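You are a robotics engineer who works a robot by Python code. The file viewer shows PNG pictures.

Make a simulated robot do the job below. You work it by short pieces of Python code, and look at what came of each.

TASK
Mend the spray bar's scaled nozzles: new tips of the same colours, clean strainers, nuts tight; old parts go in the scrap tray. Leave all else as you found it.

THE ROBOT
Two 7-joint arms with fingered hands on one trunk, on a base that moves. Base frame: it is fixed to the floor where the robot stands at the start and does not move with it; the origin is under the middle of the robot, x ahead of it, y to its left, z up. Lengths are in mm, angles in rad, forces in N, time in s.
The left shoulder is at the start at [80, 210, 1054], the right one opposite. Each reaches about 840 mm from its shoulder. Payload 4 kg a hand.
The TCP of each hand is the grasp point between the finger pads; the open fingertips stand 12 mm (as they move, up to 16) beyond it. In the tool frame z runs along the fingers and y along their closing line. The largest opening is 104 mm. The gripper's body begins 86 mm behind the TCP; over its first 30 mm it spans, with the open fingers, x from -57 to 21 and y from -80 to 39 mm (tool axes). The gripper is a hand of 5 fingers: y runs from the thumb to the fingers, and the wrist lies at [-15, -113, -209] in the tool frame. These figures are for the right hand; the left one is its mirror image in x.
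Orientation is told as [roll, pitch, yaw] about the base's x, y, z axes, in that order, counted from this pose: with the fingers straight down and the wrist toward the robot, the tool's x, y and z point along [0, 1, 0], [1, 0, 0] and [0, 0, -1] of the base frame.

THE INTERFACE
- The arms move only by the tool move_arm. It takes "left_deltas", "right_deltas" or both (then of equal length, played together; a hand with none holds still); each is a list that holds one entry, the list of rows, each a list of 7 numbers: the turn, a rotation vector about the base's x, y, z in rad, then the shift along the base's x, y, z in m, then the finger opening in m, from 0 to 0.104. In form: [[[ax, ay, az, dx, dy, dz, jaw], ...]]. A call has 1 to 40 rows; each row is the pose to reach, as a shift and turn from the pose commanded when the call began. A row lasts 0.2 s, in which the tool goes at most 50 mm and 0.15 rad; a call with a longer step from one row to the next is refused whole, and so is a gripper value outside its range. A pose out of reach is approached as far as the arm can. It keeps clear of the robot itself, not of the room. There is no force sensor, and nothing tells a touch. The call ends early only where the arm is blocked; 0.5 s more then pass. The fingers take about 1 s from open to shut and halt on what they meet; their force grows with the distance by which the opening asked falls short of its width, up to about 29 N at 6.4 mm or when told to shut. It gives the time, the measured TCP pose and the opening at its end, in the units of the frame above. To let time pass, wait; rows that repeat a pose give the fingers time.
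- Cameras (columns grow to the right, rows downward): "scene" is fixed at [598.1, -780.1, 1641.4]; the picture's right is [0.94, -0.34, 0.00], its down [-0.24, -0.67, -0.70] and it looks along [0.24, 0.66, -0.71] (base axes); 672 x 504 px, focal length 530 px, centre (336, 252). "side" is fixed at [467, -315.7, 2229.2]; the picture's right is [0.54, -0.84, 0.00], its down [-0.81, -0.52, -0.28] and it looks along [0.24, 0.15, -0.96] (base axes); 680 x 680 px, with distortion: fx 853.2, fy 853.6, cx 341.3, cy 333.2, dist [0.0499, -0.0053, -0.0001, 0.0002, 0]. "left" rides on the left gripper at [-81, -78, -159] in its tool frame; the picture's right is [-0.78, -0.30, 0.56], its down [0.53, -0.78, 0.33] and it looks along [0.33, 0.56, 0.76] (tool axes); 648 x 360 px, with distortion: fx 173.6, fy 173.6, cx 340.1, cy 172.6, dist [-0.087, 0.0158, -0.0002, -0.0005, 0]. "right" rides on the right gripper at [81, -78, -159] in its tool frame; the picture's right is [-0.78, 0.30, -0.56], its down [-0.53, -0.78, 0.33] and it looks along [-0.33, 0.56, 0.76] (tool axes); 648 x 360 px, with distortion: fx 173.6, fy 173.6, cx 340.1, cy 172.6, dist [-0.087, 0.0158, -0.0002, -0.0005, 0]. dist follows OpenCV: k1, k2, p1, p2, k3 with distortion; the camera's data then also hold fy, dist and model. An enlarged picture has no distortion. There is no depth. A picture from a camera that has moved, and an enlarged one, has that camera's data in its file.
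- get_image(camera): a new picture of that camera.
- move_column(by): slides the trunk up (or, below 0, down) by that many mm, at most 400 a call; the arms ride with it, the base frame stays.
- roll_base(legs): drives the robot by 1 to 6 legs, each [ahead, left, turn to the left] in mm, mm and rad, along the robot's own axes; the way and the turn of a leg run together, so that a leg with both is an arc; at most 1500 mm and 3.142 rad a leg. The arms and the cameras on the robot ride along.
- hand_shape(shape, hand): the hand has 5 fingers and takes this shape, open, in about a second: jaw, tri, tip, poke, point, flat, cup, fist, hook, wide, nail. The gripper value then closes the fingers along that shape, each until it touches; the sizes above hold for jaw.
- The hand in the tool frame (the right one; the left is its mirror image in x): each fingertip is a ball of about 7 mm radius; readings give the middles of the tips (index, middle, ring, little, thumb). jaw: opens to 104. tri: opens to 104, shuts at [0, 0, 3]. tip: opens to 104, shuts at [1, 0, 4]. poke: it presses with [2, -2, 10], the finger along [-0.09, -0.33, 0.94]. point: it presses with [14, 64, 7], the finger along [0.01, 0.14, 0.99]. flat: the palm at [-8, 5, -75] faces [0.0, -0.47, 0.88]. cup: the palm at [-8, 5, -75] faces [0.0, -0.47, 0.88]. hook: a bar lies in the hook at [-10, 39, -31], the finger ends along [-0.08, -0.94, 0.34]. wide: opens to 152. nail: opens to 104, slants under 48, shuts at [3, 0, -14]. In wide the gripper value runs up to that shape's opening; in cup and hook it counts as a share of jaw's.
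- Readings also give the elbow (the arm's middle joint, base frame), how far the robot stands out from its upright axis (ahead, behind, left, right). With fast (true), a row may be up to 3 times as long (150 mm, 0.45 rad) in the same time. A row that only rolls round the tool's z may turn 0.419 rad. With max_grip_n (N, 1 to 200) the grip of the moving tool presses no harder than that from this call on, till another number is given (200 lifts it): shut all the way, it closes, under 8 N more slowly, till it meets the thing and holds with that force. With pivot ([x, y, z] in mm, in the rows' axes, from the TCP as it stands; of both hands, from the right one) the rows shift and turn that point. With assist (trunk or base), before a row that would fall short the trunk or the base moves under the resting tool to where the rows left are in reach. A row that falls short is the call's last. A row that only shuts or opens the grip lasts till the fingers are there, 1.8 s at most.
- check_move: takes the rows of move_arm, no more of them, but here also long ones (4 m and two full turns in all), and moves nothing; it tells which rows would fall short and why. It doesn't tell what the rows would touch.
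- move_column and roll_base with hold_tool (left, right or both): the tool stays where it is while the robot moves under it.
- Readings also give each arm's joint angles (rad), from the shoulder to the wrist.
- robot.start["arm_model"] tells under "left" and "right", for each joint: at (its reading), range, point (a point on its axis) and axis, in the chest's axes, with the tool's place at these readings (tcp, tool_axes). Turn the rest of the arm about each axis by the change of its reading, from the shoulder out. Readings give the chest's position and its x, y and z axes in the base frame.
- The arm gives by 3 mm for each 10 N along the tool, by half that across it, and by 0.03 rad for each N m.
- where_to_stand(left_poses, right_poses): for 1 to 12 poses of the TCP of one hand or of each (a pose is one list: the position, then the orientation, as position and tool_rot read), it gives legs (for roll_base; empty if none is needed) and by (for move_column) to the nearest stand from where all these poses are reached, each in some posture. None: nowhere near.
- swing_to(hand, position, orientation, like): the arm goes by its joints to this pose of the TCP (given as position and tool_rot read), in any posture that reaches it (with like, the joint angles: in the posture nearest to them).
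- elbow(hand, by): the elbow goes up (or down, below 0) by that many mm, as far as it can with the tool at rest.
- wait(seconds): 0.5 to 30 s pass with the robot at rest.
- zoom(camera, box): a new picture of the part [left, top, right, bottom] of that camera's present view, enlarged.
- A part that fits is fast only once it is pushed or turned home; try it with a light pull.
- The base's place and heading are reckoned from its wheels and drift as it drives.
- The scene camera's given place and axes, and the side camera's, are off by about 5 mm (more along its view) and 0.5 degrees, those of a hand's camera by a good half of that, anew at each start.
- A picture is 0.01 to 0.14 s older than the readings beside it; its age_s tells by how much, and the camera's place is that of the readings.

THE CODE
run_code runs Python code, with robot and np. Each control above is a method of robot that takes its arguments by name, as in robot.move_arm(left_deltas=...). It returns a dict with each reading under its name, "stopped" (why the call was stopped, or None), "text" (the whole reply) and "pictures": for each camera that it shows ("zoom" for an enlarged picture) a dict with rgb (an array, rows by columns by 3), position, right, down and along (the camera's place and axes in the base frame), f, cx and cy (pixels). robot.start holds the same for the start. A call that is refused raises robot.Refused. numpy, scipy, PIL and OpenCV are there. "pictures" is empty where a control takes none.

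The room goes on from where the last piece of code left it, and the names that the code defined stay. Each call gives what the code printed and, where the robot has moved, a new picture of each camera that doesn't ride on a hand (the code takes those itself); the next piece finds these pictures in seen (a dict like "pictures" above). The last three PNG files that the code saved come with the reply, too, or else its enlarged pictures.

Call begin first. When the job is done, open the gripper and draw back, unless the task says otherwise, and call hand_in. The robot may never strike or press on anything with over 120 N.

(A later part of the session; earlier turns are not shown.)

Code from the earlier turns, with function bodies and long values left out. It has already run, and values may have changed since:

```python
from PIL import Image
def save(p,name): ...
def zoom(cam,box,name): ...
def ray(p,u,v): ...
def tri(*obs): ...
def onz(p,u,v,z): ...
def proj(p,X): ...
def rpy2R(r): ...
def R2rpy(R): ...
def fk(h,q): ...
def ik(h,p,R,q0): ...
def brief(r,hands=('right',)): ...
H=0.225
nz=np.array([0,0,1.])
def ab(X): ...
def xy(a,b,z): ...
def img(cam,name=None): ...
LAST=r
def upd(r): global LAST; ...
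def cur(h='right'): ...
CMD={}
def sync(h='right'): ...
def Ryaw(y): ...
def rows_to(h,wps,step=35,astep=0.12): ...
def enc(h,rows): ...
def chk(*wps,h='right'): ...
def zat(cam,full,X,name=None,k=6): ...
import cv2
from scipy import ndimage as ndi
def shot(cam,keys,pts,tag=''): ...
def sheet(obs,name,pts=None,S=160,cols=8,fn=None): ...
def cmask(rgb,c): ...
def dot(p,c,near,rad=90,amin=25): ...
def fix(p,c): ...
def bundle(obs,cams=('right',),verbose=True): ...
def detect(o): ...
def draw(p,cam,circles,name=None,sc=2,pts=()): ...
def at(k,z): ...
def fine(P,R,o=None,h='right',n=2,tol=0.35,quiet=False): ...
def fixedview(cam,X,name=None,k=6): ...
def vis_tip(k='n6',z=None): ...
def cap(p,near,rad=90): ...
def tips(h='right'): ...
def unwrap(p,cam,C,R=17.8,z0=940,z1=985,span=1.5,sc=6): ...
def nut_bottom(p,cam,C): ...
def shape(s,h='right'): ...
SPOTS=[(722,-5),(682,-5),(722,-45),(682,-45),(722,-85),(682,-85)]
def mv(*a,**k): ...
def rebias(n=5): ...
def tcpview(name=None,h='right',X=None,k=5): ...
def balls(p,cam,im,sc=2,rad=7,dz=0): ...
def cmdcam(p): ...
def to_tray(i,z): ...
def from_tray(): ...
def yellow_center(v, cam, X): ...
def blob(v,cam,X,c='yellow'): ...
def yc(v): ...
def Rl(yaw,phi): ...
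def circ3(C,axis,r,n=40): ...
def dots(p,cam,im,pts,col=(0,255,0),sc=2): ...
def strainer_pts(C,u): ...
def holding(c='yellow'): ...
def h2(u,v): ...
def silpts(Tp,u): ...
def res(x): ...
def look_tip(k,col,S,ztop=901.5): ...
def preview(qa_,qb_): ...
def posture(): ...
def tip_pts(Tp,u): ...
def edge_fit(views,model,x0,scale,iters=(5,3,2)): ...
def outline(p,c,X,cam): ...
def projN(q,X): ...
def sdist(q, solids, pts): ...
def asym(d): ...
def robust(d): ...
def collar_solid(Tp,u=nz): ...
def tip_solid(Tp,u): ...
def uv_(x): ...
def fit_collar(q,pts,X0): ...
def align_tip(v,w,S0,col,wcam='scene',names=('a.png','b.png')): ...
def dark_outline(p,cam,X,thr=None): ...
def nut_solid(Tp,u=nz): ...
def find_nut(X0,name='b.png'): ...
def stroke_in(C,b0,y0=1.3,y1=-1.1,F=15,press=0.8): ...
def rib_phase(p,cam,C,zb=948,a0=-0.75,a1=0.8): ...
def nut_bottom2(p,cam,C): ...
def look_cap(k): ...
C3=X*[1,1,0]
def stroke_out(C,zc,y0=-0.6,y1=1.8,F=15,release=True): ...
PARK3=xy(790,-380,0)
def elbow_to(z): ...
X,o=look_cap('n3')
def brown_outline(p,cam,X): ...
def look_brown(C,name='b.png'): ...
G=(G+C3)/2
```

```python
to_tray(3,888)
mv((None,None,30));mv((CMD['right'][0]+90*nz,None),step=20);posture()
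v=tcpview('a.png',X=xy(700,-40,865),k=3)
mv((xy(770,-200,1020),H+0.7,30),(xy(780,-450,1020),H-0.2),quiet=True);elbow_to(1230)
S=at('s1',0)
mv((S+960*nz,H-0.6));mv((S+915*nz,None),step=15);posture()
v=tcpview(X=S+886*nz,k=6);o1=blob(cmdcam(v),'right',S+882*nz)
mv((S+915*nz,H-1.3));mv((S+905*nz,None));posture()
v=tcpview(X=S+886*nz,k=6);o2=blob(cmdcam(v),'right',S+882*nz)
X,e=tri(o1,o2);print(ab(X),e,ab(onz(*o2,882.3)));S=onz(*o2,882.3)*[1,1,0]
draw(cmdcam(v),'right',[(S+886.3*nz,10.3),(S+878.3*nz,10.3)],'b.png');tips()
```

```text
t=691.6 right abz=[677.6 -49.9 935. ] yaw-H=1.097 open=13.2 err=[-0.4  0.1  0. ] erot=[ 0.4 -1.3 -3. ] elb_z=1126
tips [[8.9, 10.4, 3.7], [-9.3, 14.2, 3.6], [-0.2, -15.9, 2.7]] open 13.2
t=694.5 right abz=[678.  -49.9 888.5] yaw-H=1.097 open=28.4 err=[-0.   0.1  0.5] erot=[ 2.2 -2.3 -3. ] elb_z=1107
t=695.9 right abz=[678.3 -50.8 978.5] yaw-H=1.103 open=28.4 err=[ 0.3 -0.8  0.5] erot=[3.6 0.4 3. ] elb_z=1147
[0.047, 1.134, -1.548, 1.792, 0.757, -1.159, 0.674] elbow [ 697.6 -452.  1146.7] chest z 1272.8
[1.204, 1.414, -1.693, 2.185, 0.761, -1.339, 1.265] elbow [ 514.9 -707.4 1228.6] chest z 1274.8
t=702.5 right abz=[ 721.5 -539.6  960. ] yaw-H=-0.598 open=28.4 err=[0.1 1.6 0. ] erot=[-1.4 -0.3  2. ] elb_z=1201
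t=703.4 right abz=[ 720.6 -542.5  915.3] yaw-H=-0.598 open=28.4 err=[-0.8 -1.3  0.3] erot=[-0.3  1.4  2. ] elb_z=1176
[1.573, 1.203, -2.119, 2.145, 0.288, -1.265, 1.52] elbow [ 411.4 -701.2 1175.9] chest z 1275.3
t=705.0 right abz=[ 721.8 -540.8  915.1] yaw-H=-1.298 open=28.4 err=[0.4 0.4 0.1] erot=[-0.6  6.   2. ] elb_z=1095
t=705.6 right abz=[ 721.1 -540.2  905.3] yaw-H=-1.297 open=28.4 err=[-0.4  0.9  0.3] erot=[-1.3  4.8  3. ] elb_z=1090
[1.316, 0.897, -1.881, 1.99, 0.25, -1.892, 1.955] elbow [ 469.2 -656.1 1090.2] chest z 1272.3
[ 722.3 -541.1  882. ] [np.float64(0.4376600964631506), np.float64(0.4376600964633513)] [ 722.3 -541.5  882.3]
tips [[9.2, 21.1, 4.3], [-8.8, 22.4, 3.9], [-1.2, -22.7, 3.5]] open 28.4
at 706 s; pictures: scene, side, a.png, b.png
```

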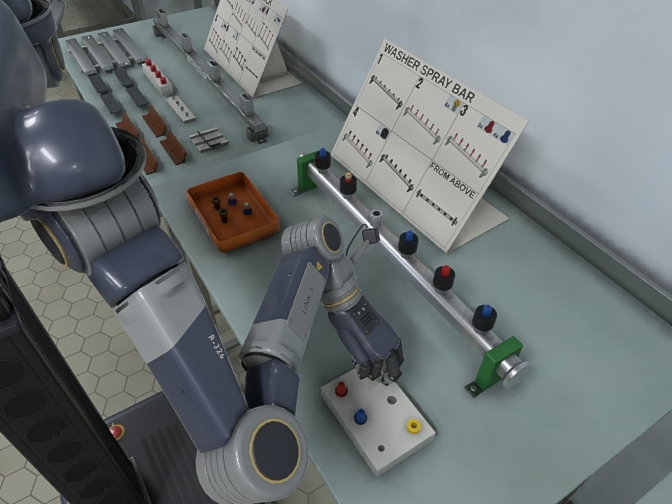

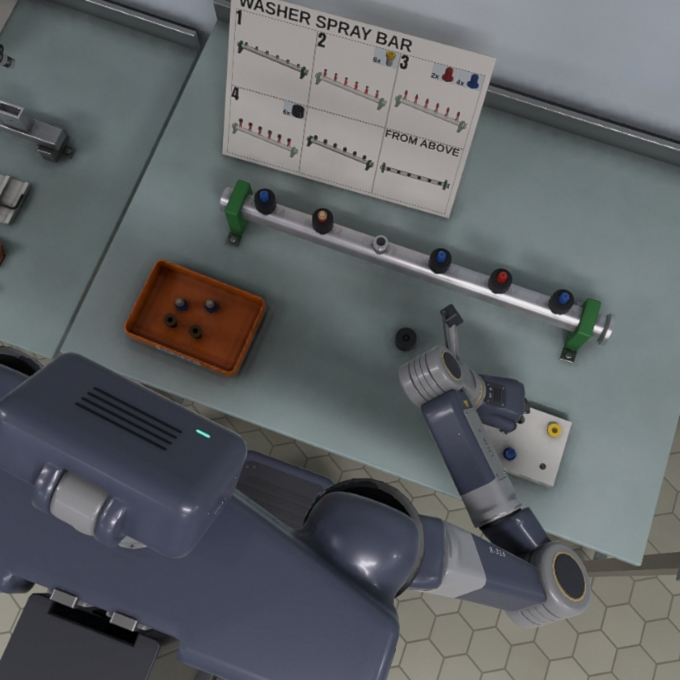

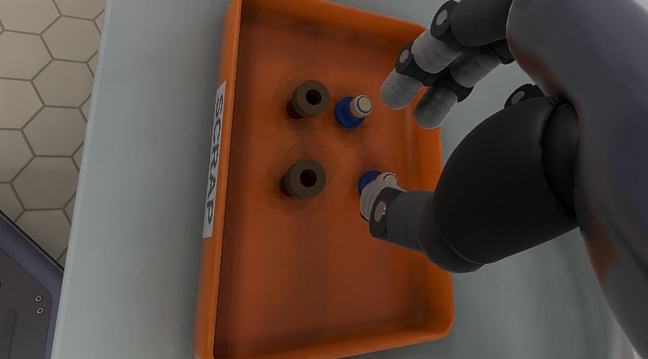

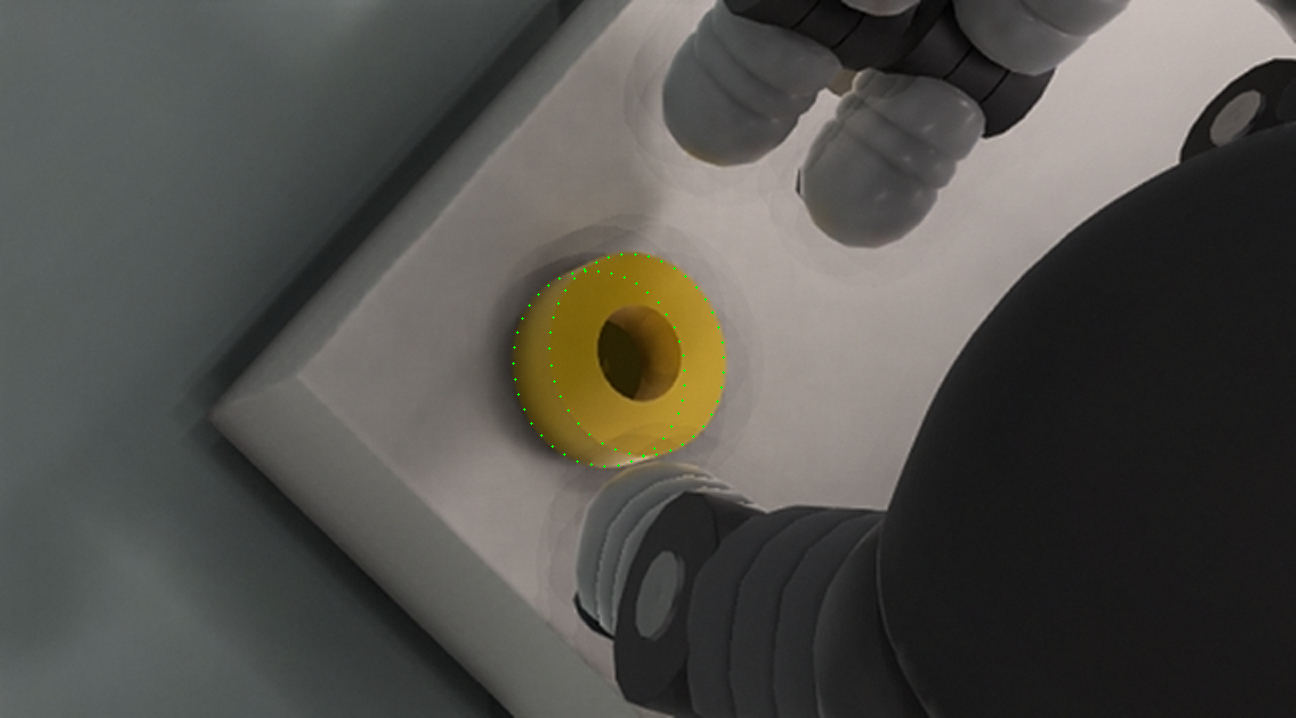

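```python
def pick_strainer(S,shift):
    mv((None,None,25),quiet=True)
    mv((S+895*nz,None),step=6,quiet=True);mv((S+888*nz,None),step=3,quiet=True)
    mv((S+885.5*nz,None),step=2);tips()
    mv((None,None,0),max_grip_n=4);tips();v=tcpview(k=6);print(yc(v))
    mv((S+900*nz,None),step=2,quiet=True);tips();v=tcpview(k=6);print(yc(v),LAST['right_opening'])
    assert LAST['right_opening']>5
    S2=S+shift
    mv((S+912.6*nz,None),(S2+912.6*nz,None),(S2+909.4*nz,None),step=2.5);tips()
    v=tcpview('a.png',k=6);print(yc(v))
    return S2
S2=pick_strainer(S,xy(-12,-12,0))
w=fixedview('scene',S2+895*nz,'b.png',k=8)
```

```text
t=708.8 right abz=[ 722.3 -542.3  888.1] yaw-H=-1.295 open=25.0 err=[-0.  -0.9  2.6] erot=[0.8 4.4 5. ] elb_z=1088
tips [[8.2, 20.0, 3.5], [-8.9, 20.2, 3.5], [0.2, -20.1, 2.8]] open 25.0
t=709.5 right abz=[ 722.5 -541.9  888.8] yaw-H=-1.298 open=9.2 err=[ 0.2 -0.4  3.3] erot=[-0.5  1.9  2. ] elb_z=1090
tips [[9.4, 13.6, 4.9], [-8.7, 12.8, 4.8], [-0.4, -16.3, 4.6]] open 9.2
[-44.  183.7]
tips [[9.1, 12.8, 4.5], [-8.6, 11.4, 3.5], [-0.1, -14.6, 2.6]] open 11.0
[-43.1 183.7] 11.0
t=714.9 right abz=[ 711.7 -553.2  910.4] yaw-H=-1.298 open=11.1 err=[1.4 0.2 1. ] erot=[-3.8  6.2  2. ] elb_z=1102
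tips [[9.1, 12.8, 4.5], [-8.6, 11.4, 3.5], [-1.3, -15.1, 2.9]] open 11.1
[-40.6 183.8]
at 715 s; pictures: scene, side, a.png, b.png
```

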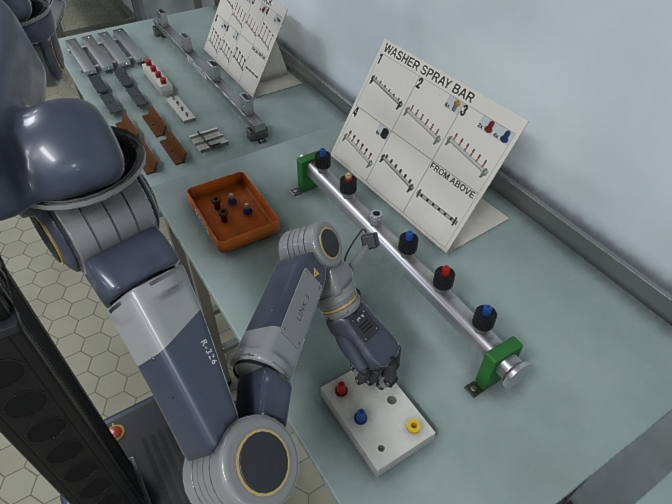

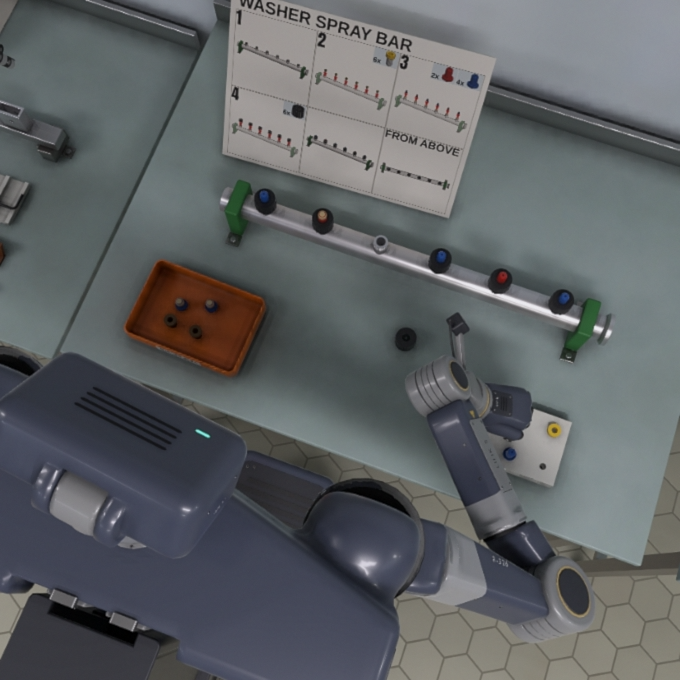

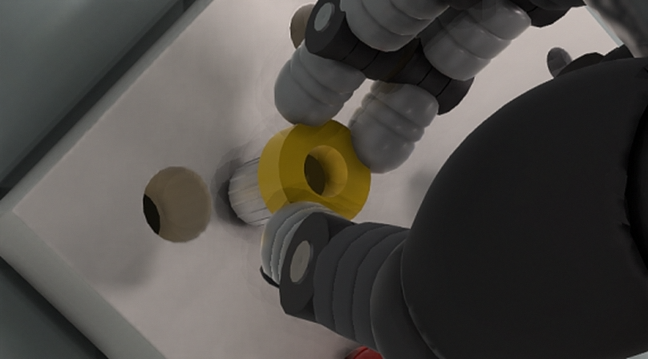

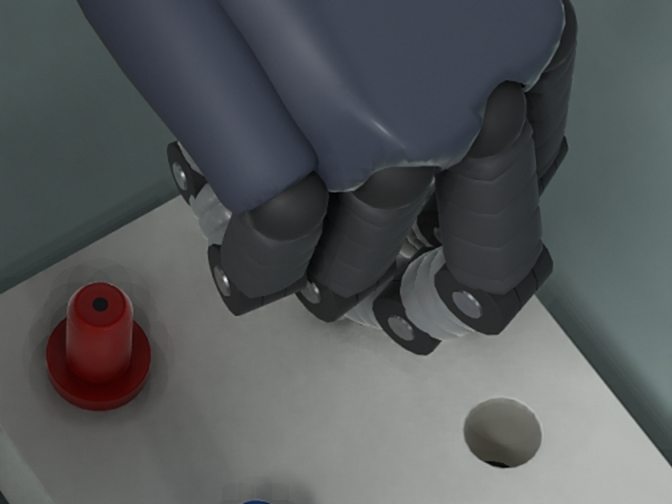

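```python
mv((None,None,22.5));tips();v=tcpview('a.png',k=6);print(yc(v))
mv((S2+906.3*nz,None),step=2);tips();v=tcpview('b.png',k=6);print(yc(v))
mv((None,None,0),max_grip_n=5);tips();v=tcpview('c.png',k=6);print(yc(v))
```

```text
t=716.4 right abz=[ 709.2 -551.9  909.9] yaw-H=-1.294 open=20.2 err=[-1.1  1.5  0.5] erot=[-1.4  4.8  6. ] elb_z=1097
tips [[9.3, 17.7, 3.7], [-8.6, 19.5, 4.8], [-0.2, -18.5, 2.4]] open 20.2
[-39.4 187.5]
t=717.2 right abz=[ 709.2 -553.   906.5] yaw-H=-1.296 open=20.1 err=[-1.1  0.5  0.2] erot=[-2.8  6.5  4. ] elb_z=1102
tips [[9.3, 17.7, 3.7], [-8.6, 19.5, 4.8], [-0.2, -18.5, 2.4]] open 20.1
[-33.7 181.7]
t=718.1 right abz=[ 709.2 -552.9  906.5] yaw-H=-1.294 open=9.8 err=[-1.1  0.6  0.2] erot=[-1.4  4.8  6. ] elb_z=1102
tips [[8.5, 11.9, 4.7], [-7.5, 12.5, 4.2], [0.1, -16.0, 3.0]] open 9.8
[-30.1 180.3]
at 718 s; pictures: scene, side, a.png, b.png, c.png
```

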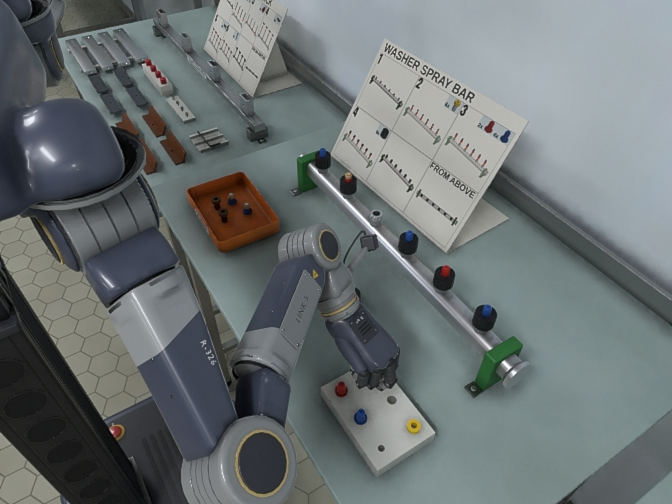

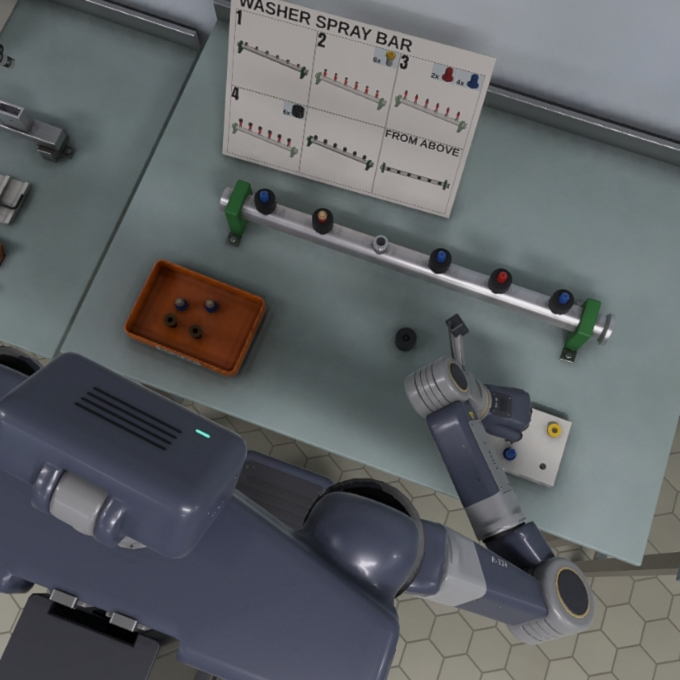

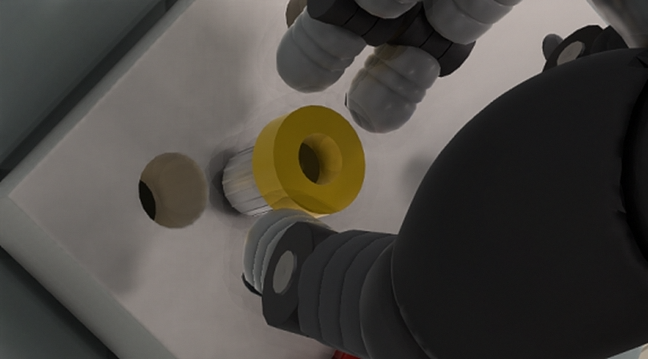

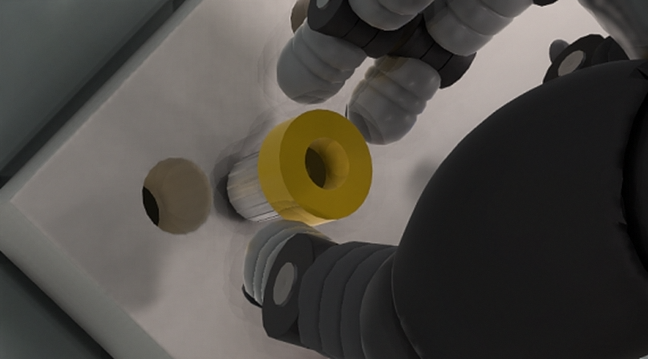

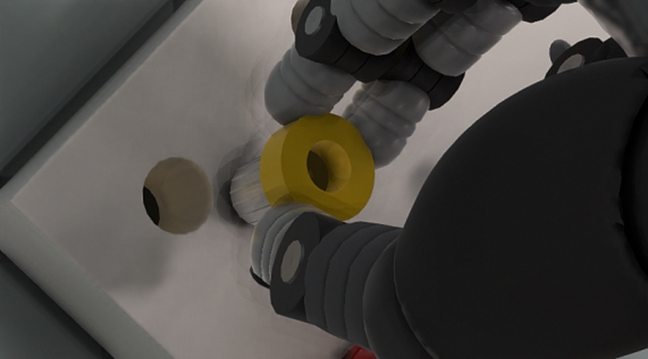

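```python
mv((S2+918*nz,None),step=3);holding()
mv((xy(770,-500,940),H-0.8),step=12,astep=0.07);holding()
mv((xy(800,-380,1030),H-0.2),step=15,astep=0.07);holding()
mv((C3+1032*nz,H+0.1),step=15,astep=0.07);holding()
elbow_to(1060)
mv((C3+995*nz,None),step=6);tips();posture()
v=tcpview('a.png',X=C3+975*nz,k=7);w=fixedview('scene',at('n3',978),'b.png',k=10)
```

```text
t=719.3 right abz=[ 710.2 -554.   918.2] yaw-H=-1.295 open=11.2 err=[-0.2 -0.6  0.2] erot=[-1.1  3.9  5. ] elb_z=1099
blob [-27.8 179.6] 11.2
t=721.3 right abz=[ 769.6 -499.1  939.5] yaw-H=-0.803 open=10.6 err=[-0.4  0.9 -0.5] erot=[ 0.8  4.9 -3. ] elb_z=1132
blob [-26.1 178.9] 10.6
t=724.0 right abz=[ 800.3 -379.9 1029.5] yaw-H=-0.199 open=11.0 err=[ 0.3  0.1 -0.5] erot=[-0.4  3.1  1. ] elb_z=1173
blob [-27.6 178.7] 11.0
t=726.5 right abz=[ 903.3 -291.3 1033. ] yaw-H=0.102 open=10.7 err=[-0.   0.7  1. ] erot=[-2.1  0.8  2. ] elb_z=1191
blob [-26.4 180.6] 10.7
[0.311, 0.838, -0.84, 1.658, 0.333, -1.621, 0.555] elbow [ 626.8 -501.  1063.7] chest z 1274.8
t=730.2 right abz=[ 902.6 -292.4  995.5] yaw-H=0.100 open=8.9 err=[-0.7 -0.5  0.5] erot=[ 0.1 -1.  -0. ] elb_z=1046
tips [[9.7, 13.0, 3.0], [-9.1, 13.5, 4.7], [-0.3, -14.7, 3.2]] open 8.9
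[0.337, 0.749, -0.878, 1.641, 0.276, -1.531, 0.545] elbow [ 608.5 -497.6 1046. ] chest z 1274.8
at 730 s; pictures: scene, side, a.png, b.png
```

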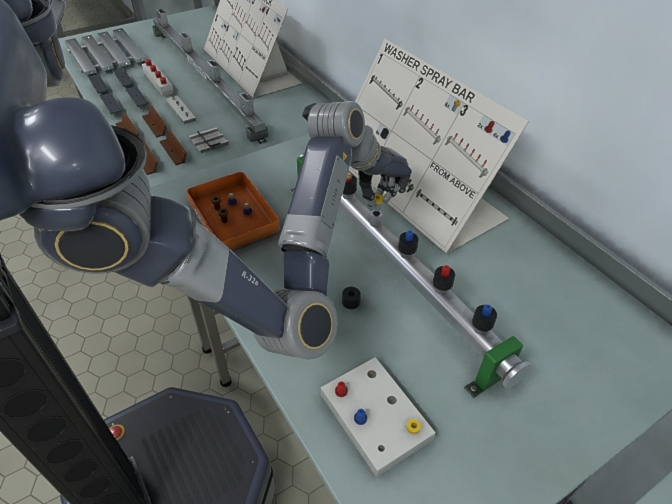

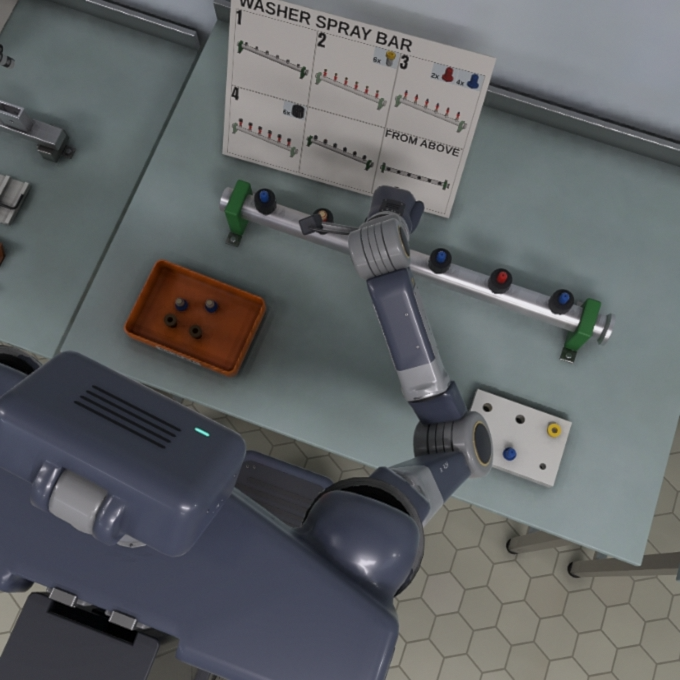

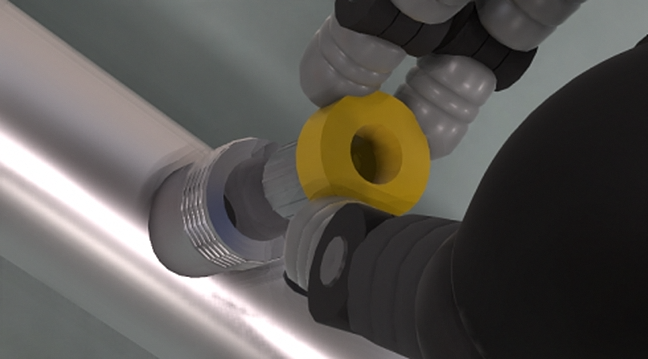

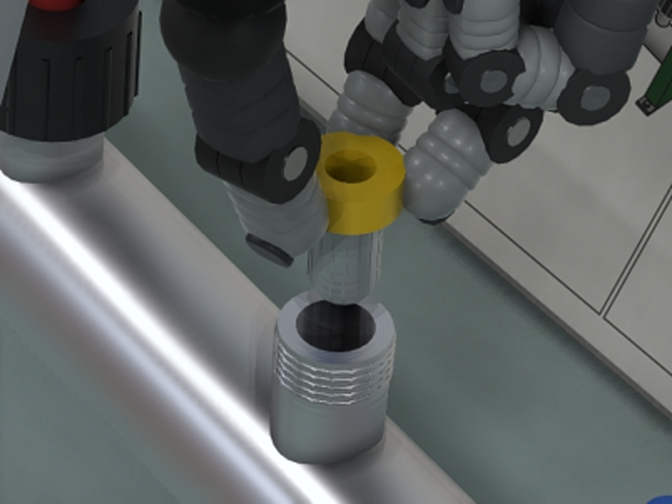

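```python
def pair(v_,w_,fn,X,name='a.png',S=600):
    ims=[]
    for p_,cam in ((v_,'right'),(w_,'scene')):
        im=draw(p_,cam,[]);fn(p_,cam,im)
        cu,cv_=(proj(fix(p_,cam),X)*2).astype(int);im=np.pad(im,((S//2,S//2),(S//2,S//2),(0,0)));ims.append(im[cv_:cv_+S,cu:cu+S])
    Image.fromarray(np.hstack(ims)).save(name)
def align_strainer(v,w,bore_h,bore_s,top_h,top_s,lean=(0,0)):
    c=cmdcam(v);qs=fix(w,'scene')
    B=onz(qs,*bore_s,959.4);Bh=onz(fix(c,'right'),*bore_h,959.4);c['position']=c['position']+B-Bh;qh=fix(c,'right')
    Tp,e=tri((qh,*top_h),(qs,*top_s));u=xy(*lean,1);u/=np.linalg.norm(u)
    print('bore',ab(B),'in CMD frame',ab(Bh),'top',ab(Tp),e,'end-bore',ab(Tp-30.3*u-B))
    def fn(p_,cam,im):
        dots(p_,cam,im,silpts(Tp,u));dots(p_,cam,im,circ3(B,nz,7.6)+circ3(B,nz,11.5),(255,0,255))
    pair(c,w,fn,(Tp+B)/2);return Tp-30.3*u-B
off=align_strainer(v,w,(260,198),(335.5,326),(376,154),(349.5,166))
```

```text
bore [ 902.4 -292.3  959.4] in CMD frame [ 902.3 -291.5  959.4] top [ 902.6 -292.   999.3] [np.float64(0.007145441454740331), np.float64(0.007145441454800764)] end-bore [0.3 0.3 9.6]
at 730 s; pictures: a.png
```

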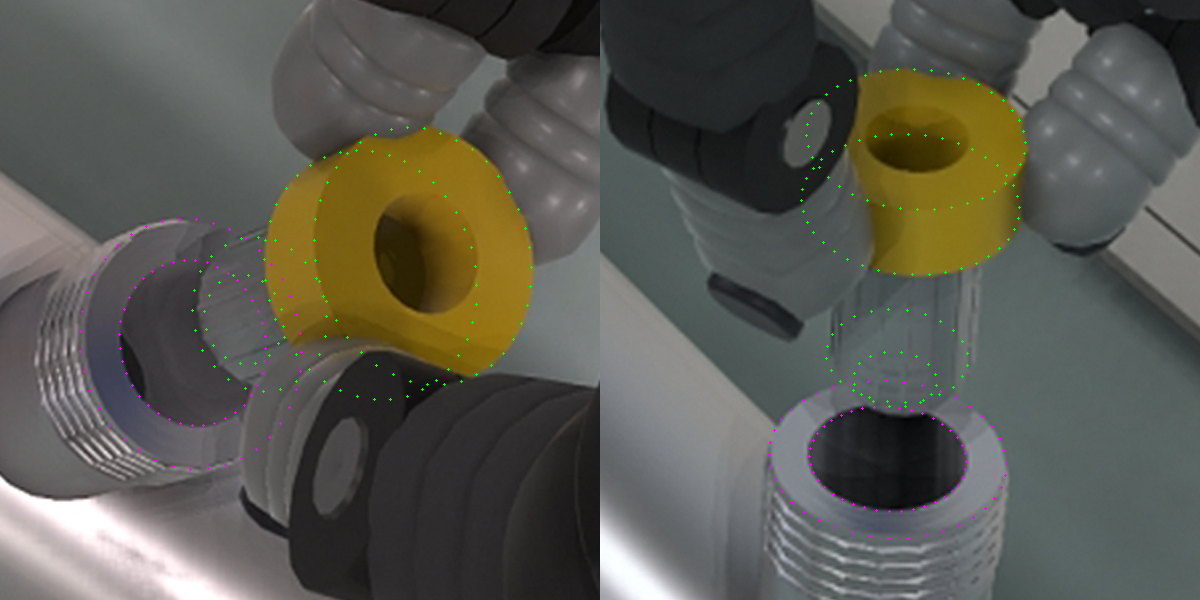

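```python
P=CMD['right'][0]+xy(-0.6,0.2,0)
mv((P-7*nz,None),step=2.5,quiet=True);mv((P-18*nz,None),step=1.5);tips();v=holding()
w=fixedview('scene',at('n3',970),'a.png',k=10)
```

```text
t=733.1 right abz=[ 903.1 -291.8  976.8] yaw-H=0.100 open=9.3 err=[ 0.3 -0.1 -0.2] erot=[ 0.1 -1.  -0. ] elb_z=1038
tips [[9.7, 13.0, 3.0], [-9.1, 13.5, 4.7], [-1.0, -15.1, 3.7]] open 9.3
blob [-27.7 179.2] 9.3
at 733 s; pictures: scene, side, a.png
```

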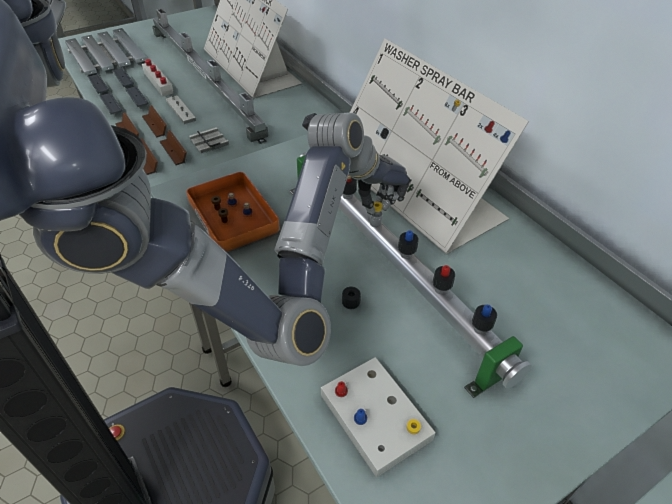

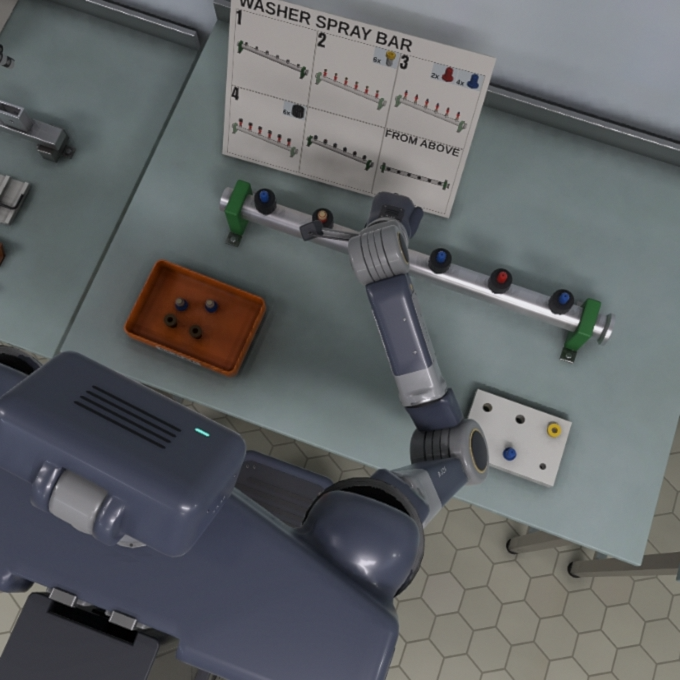

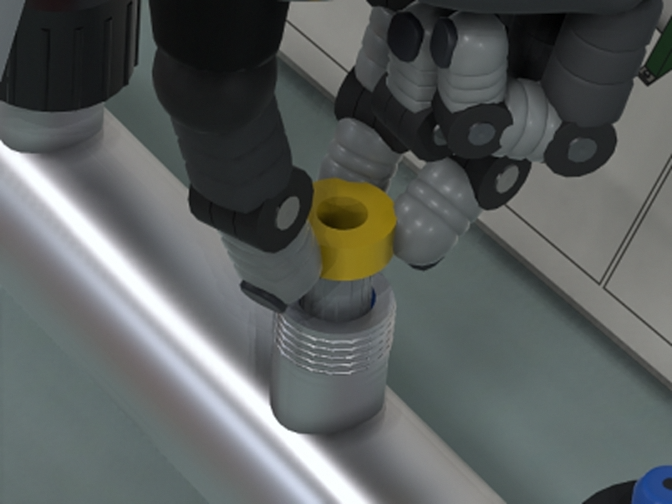

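```python
mv((P-30*nz,None),step=2);tips();mv((None,None,34));mv((P+30*nz,None),step=10)
w=fixedview('scene',at('n3',965),k=10);SW3=fit_collar(*outline(w,'yellow',C3+963*nz,'scene'),C3+967.6*nz);print(ab(SW3))
draw(w,'scene',[(SW3,10.3),(SW3-8*nz,10.3)],'a.png',sc=1)
mv((C3+1045*nz,None));elbow_to(1200);shape('tip')
mv((xy(780,-480,1020),H-0.3,32));elbow_to(1230)
S=at('b1',0)
mv((S+980*nz,H-0.7));posture();mv((S+915*nz,H-0.8),step=15);posture();S2,v,o2=look_tip('b1','blue',S);tips()
draw(cmdcam(v),'right',[(S2+901.5*nz,5),(S2+881.5*nz,10.3)],'b.png',sc=1)
```

```text
t=734.4 right abz=[ 902.8 -291.8  966.5] yaw-H=0.100 open=9.7 err=[ 0.  -0.   1.5] erot=[-3.7 -3.4 -0. ] elb_z=1033
tips [[9.7, 13.0, 3.0], [-8.9, 12.0, 4.8], [-1.0, -15.1, 3.7]] open 9.7
t=736.0 right abz=[ 902.7 -291.6  965.6] yaw-H=0.100 open=35.6 err=[-0.   0.1  0.6] erot=[-1.9 -1.2 -0. ] elb_z=1033
t=737.7 right abz=[ 902.1 -291.4 1026.3] yaw-H=0.100 open=35.6 err=[-0.6  0.3  1.3] erot=[-1.9 -1.2 -0. ] elb_z=1060
[ 901.5 -292.   967.6]
t=738.2 right abz=[ 902.7 -291.3 1044.4] yaw-H=0.100 open=35.6 err=[-0.7  0.6 -0.6] erot=[-1.9 -1.2 -0. ] elb_z=1068
[0.55, 1.344, -1.428, 1.665, 0.813, -1.367, 0.995] elbow [ 668.9 -590.2 1204.1] chest z 1273.1
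[[0.8, 56.8, 3.7], [-8.6, -4.4, -45.4], [-25.6, -6.8, -55.7], [-35.8, -7.8, -62.0], [0.1, -59.0, 1.9]] 102.2
t=742.5 right abz=[ 779.7 -479.7 1019.1] yaw-H=-0.301 open=32.9 err=[-0.3  0.3 -0.9] erot=[ 0.7 -1.3 -1. ] elb_z=1169
[1.286, 1.382, -1.689, 2.176, 0.733, -1.36, 1.265] elbow [ 493.2 -707.9 1224.2] chest z 1276.1
t=745.1 right abz=[ 661.4 -598.   979.8] yaw-H=-0.698 open=35.2 err=[ 0.7 -2.1 -0.2] erot=[-0.9  2.1  2. ] elb_z=1274
[1.859, 1.539, -2.042, 2.342, 0.525, -1.134, 1.504] elbow [ 327.7 -703.9 1273.6] chest z 1274.6
t=746.7 right abz=[ 659.3 -597.2  915.8] yaw-H=-0.799 open=35.2 err=[-1.5 -1.3  0.8] erot=[-0.6  5.   1. ] elb_z=1240
[1.744, 1.45, -2.246, 2.246, 0.312, -1.178, 1.754] elbow [ 361.2 -709.8 1240.1] chest z 1263.2
tip seen at [ 662.7 -594.6  901.5]
tips [[-0.1, 22.0, 2.1], [-9.2, -4.5, -46.8], [-0.1, -23.6, 2.6]] open 35.2
at 747 s; pictures: scene, side, a.png, b.png
```

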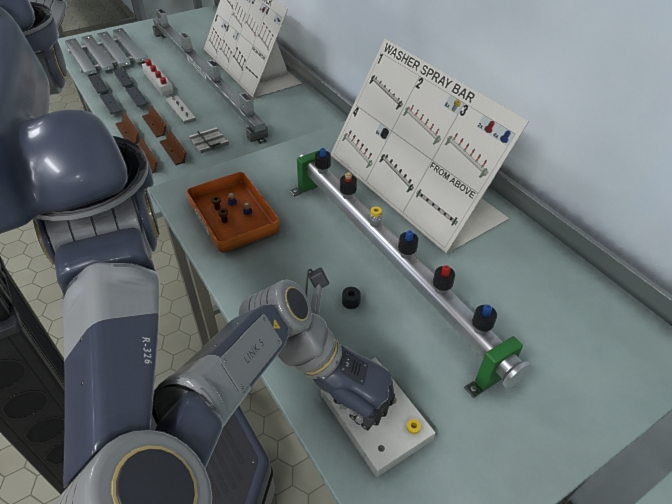

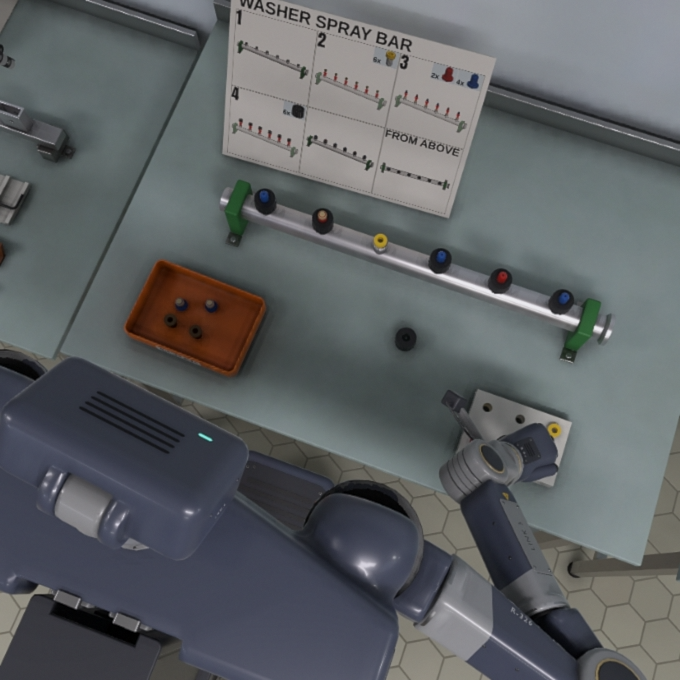

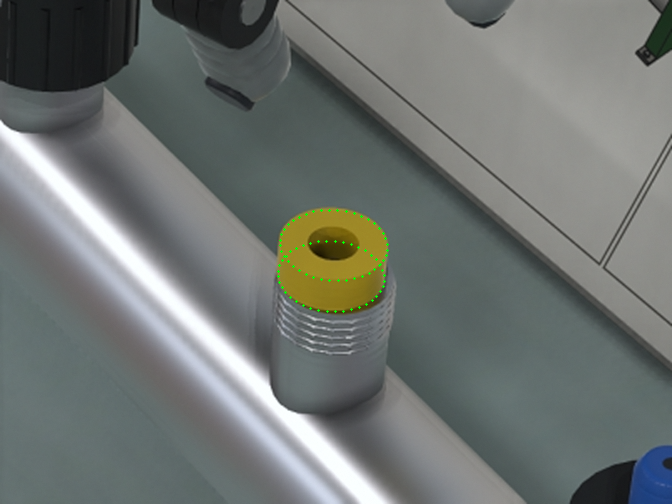

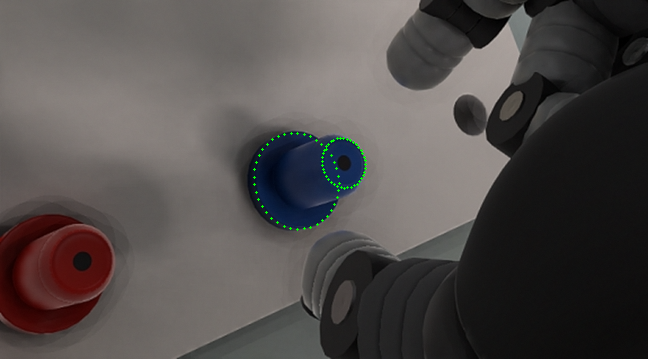

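```python
def tipdot(col):
    v=tcpview(k=6);d=dot(v,col,(335,158),45);print('orifice px',None if d is None else d-[v['cx'],v['cy']],LAST['right_opening']);assert d is not None;return v
def pick_tip(S2,col):
    G=S2-CMD['right'][1]@np.array([0.6,0,0])
    mv((G+905*nz,None),step=5,quiet=True);S3,v,o=look_tip('',col,S2);G=(S2+S3)/2-CMD['right'][1]@np.array([0.6,0,0])
    mv((G+894*nz,None),step=5);mv((None,None,0),max_grip_n=4);tips();save(tipdot(col),'b.png')
    mv((G+912*nz,None),step=2.5);tips();tipdot(col)
    mv((G+950*nz,None),(xy(770,-500,1000),H-0.5),step=14,astep=0.07);tipdot(col);posture()
pick_tip(S2,'blue')
mv((xy(820,-370,1030),H-0.1),(C3+1030*nz,H+0.0),step=15,astep=0.07);tipdot('blue')
elbow_to(1060)
mv((C3+999*nz,None),step=6);tips();posture()
v=tcpview(X=C3+980*nz,k=7);w=fixedview('scene',at('n3',980),k=10)
off,u,gap=align_tip(v,w,SW3,'blue')
```

```text
tip seen at [ 662.  -595.   901.5]
t=749.2 right abz=[ 661.4 -595.8  894. ] yaw-H=-0.801 open=35.2 err=[-0.5 -0.6  0. ] erot=[ 1.5  4.2 -1. ] elb_z=1218
t=751.1 right abz=[ 661.6 -595.7  894.2] yaw-H=-0.799 open=10.5 err=[-0.4 -0.5  0.2] erot=[0.8 4.9 1. ] elb_z=1218
tips [[1.3, 10.9, 3.8], [-9.4, -4.4, -48.6], [1.0, -13.1, 3.3]] open 10.5
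orifice px [ -2.4 178.9] 10.5
t=753.1 right abz=[ 661.9 -596.   912.9] yaw-H=-0.799 open=10.2 err=[-0.  -0.8  0.9] erot=[0.8 4.9 1. ] elb_z=1234
tips [[1.3, 10.9, 3.8], [-8.9, -4.1, -54.1], [1.0, -13.1, 3.3]] open 10.2
orifice px [ -0.3 177.4] 10.2
t=756.4 right abz=[ 769.4 -499.  1000.9] yaw-H=-0.501 open=10.1 err=[-0.6  1.   0.9] erot=[-2.2  2.3 -1. ] elb_z=1269
orifice px [ -1.7 175.6] 10.1
[1.241, 1.553, -1.833, 2.178, 0.742, -1.342, 1.604] elbow [ 505.8 -709.8 1269.4] chest z 1267.5
t=761.1 right abz=[ 904.3 -291.8 1030. ] yaw-H=0.000 open=10.3 err=[1.  0.1 0. ] erot=[ 1.  1. -0.] elb_z=1268
orifice px [ -1.1 176.1] 10.3
[0.286, 0.845, -0.846, 1.651, 0.281, -1.663, 0.658] elbow [ 630.4 -497.3 1061.9] chest z 1272.6
t=764.4 right abz=[ 903.  -291.8  999. ] yaw-H=0.000 open=10.2 err=[-0.4  0.1  0. ] erot=[ 1.  1. -0.] elb_z=1049
tips [[1.7, 11.3, 3.1], [-7.9, -4.1, -53.2], [0.4, -12.4, 2.9]] open 10.2
[0.311, 0.77, -0.883, 1.639, 0.232, -1.585, 0.654] elbow [ 611.9 -496.1 1049.2] chest z 1272.5
collar [ 901.4 -292.1  967.6] hand-cam shift [-1.  -2.1  0. ]
orifice [ 902.3 -293.9 1008.2] [np.float64(0.39825001697136886), np.float64(0.3982500169713456)]
lean % [-0.3 -3.8] spigot - hole [ 1.  -0.8 14.5] flange gap 17.227900411881706
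at 764 s; pictures: scene, side, b.png, a.png
```

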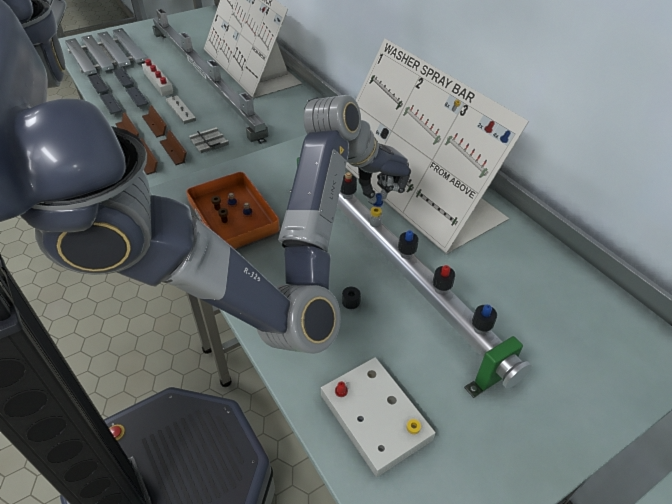

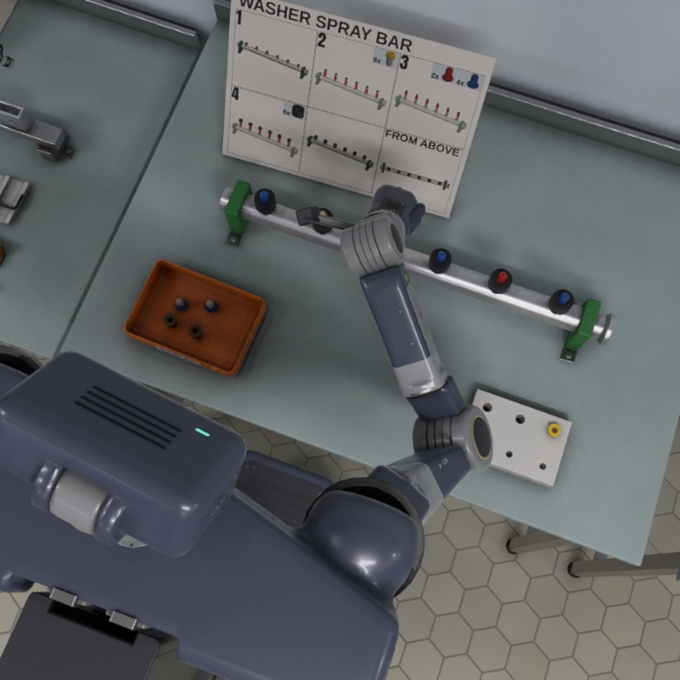

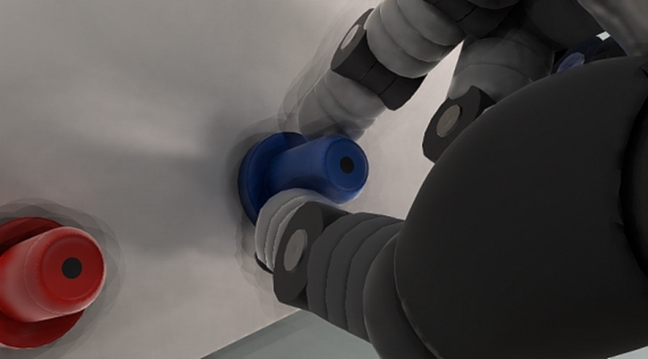

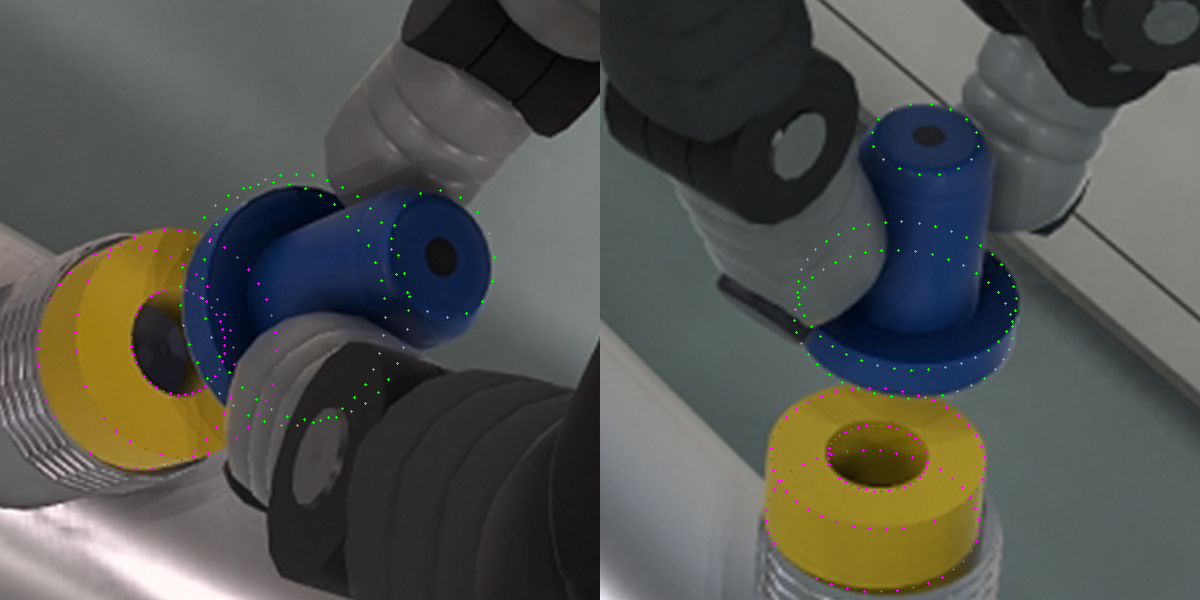

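```python
P=CMD['right'][0]-xy(0.6,-1.5,0)
mv((P,None),quiet=True);mv((P-7*nz,None),step=3)
v=tcpview(X=C3+976*nz,k=7);w=fixedview('scene',at('n3',976),k=10)
off,u,gap=align_tip(v,w,SW3,'blue')
```

```text
t=765.9 right abz=[ 903.9 -291.   991.9] yaw-H=0.000 open=10.2 err=[ 1.1 -0.5 -0.1] erot=[ 1.  1. -0.] elb_z=1044
collar [ 901.1 -292.4  967.6] hand-cam shift [-0.8 -2.2  0. ]
orifice [ 901.6 -292.5 1001.2] [np.float64(0.09172989494731441), np.float64(0.09172989494742047)]
lean % [1.8 0.9] spigot - hole [-0.  -0.3  7.5] flange gap 10.247386948337635
at 766 s; pictures: scene, side, a.png
```

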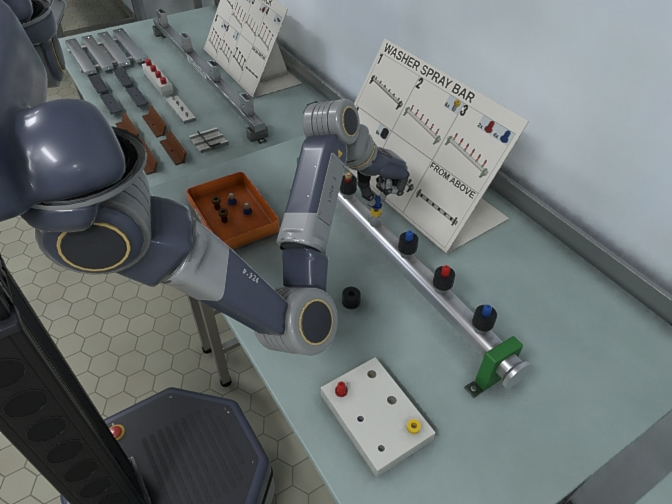

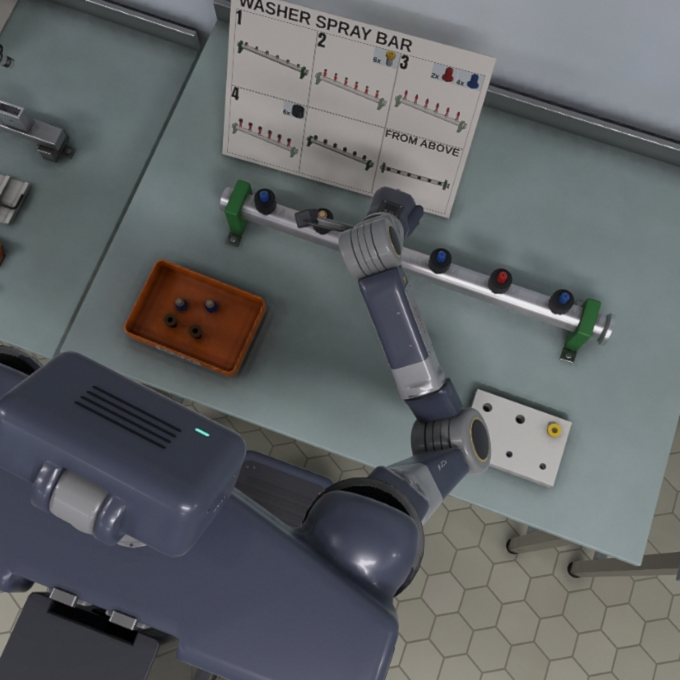

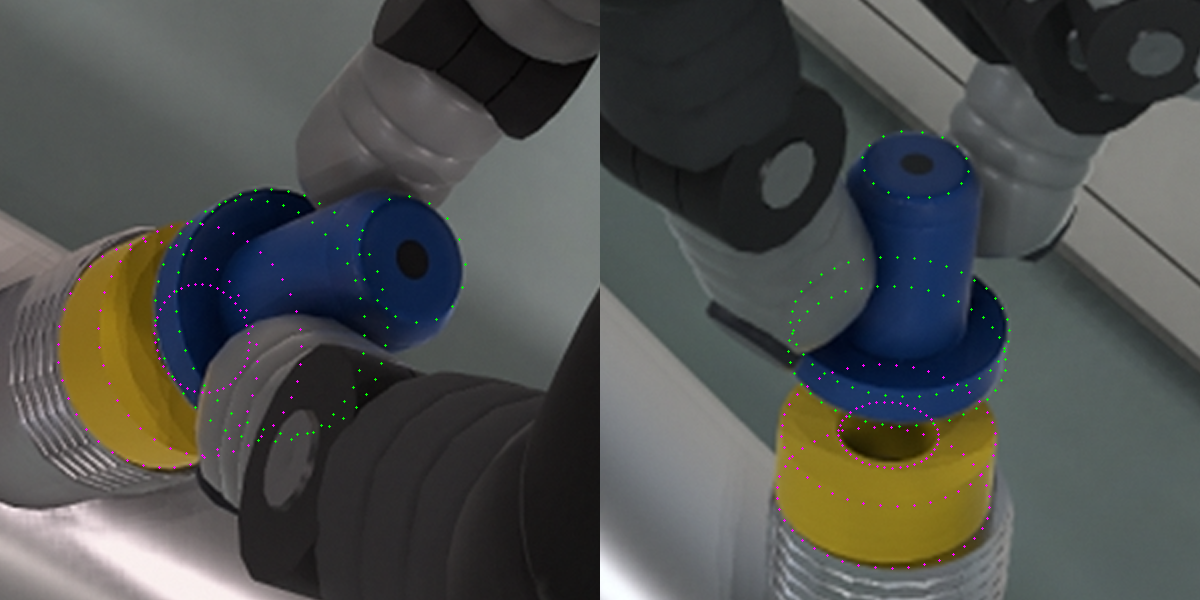

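```python
def seat_tip(k,C,col,gap,SW):
    P=CMD['right'][0]
    mv((P-(gap-0.4)*nz,None),step=1.5);tips()
    w=fixedview('scene',at(k,976),k=10);qs=fix(w,'scene');X=onz(qs,*dot(w,col,proj(qs,SW+23.3*nz),60,amin=15),SW[2]+23.3);print('orifice off',ab(X-SW))
    assert np.linalg.norm((X-SW)[:2])<2.5
    mv((None,None,32));mv((CMD['right'][0]+55*nz,None),step=10)
    w=fixedview('scene',at(k,976),'a.png',k=10);qs=fix(w,'scene');X=onz(qs,*dot(w,col,proj(qs,SW+23.3*nz),60,amin=15),SW[2]+23.3);print('orifice off',ab(X-SW),ab(X));return X
XT3=seat_tip('n3',C3,'blue',gap,SW3)
elbow_to(1200)
mv((PARK3+1040*nz,H));shape('tri');mv((PARK3+960*nz,H,58));mv((PARK3+905*nz,None),step=15);posture()
Xn=find_nut(PARK3+881.4*nz)
```

```text
t=767.4 right abz=[ 901.9 -290.6  984. ] yaw-H=0.000 open=10.2 err=[-0.8 -0.2  1.8] erot=[ 1.  1. -0.] elb_z=1043
tips [[1.7, 11.3, 3.1], [-7.9, -4.1, -53.2], [0.4, -12.4, 2.9]] open 10.2
orifice off [ 1.2  0.6 23.3]
t=769.1 right abz=[ 902.5 -291.9  982. ] yaw-H=0.000 open=30.8 err=[-0.2 -1.5 -0.2] erot=[ 1.  1. -0.] elb_z=1040
t=770.7 right abz=[ 903.6 -289.4 1038.2] yaw-H=0.000 open=30.5 err=[0.9 1.1 1. ] erot=[ 1. -1.  0.] elb_z=1065
orifice off [-0.4  0.2 23.3] [ 901.  -291.8  990.9]
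[0.518, 1.321, -1.431, 1.658, 0.756, -1.426, 1.101] elbow [ 669.9 -577.5 1194.8] chest z 1273.7
t=773.7 right abz=[ 789.1 -380.5 1040. ] yaw-H=0.000 open=30.5 err=[-0.9 -0.5  0. ] erot=[ 2. -1.  0.] elb_z=1179
[[8.1, 55.4, 3.8], [-10.4, 52.8, 3.9], [-25.1, -6.3, -55.2], [-35.6, -9.0, -61.7], [-0.6, -59.0, 2.6]] 94.9
t=775.9 right abz=[ 790.5 -380.8  960.6] yaw-H=0.000 open=63.3 err=[ 0.5 -0.8  0.6] erot=[ 1.  1. -0.] elb_z=1142
t=777.6 right abz=[ 788.9 -379.9  906. ] yaw-H=0.000 open=57.5 err=[-1.1  0.1  1. ] erot=[ 1.  1. -0.] elb_z=1124
[1.105, 1.018, -1.932, 1.991, 0.344, -1.194, 1.14] elbow [ 528.6 -661.1 1123.7] chest z 1273.0
nut at [ 787.6 -377.9  881.4]
at 778 s; pictures: scene, side, a.png, b.png
```

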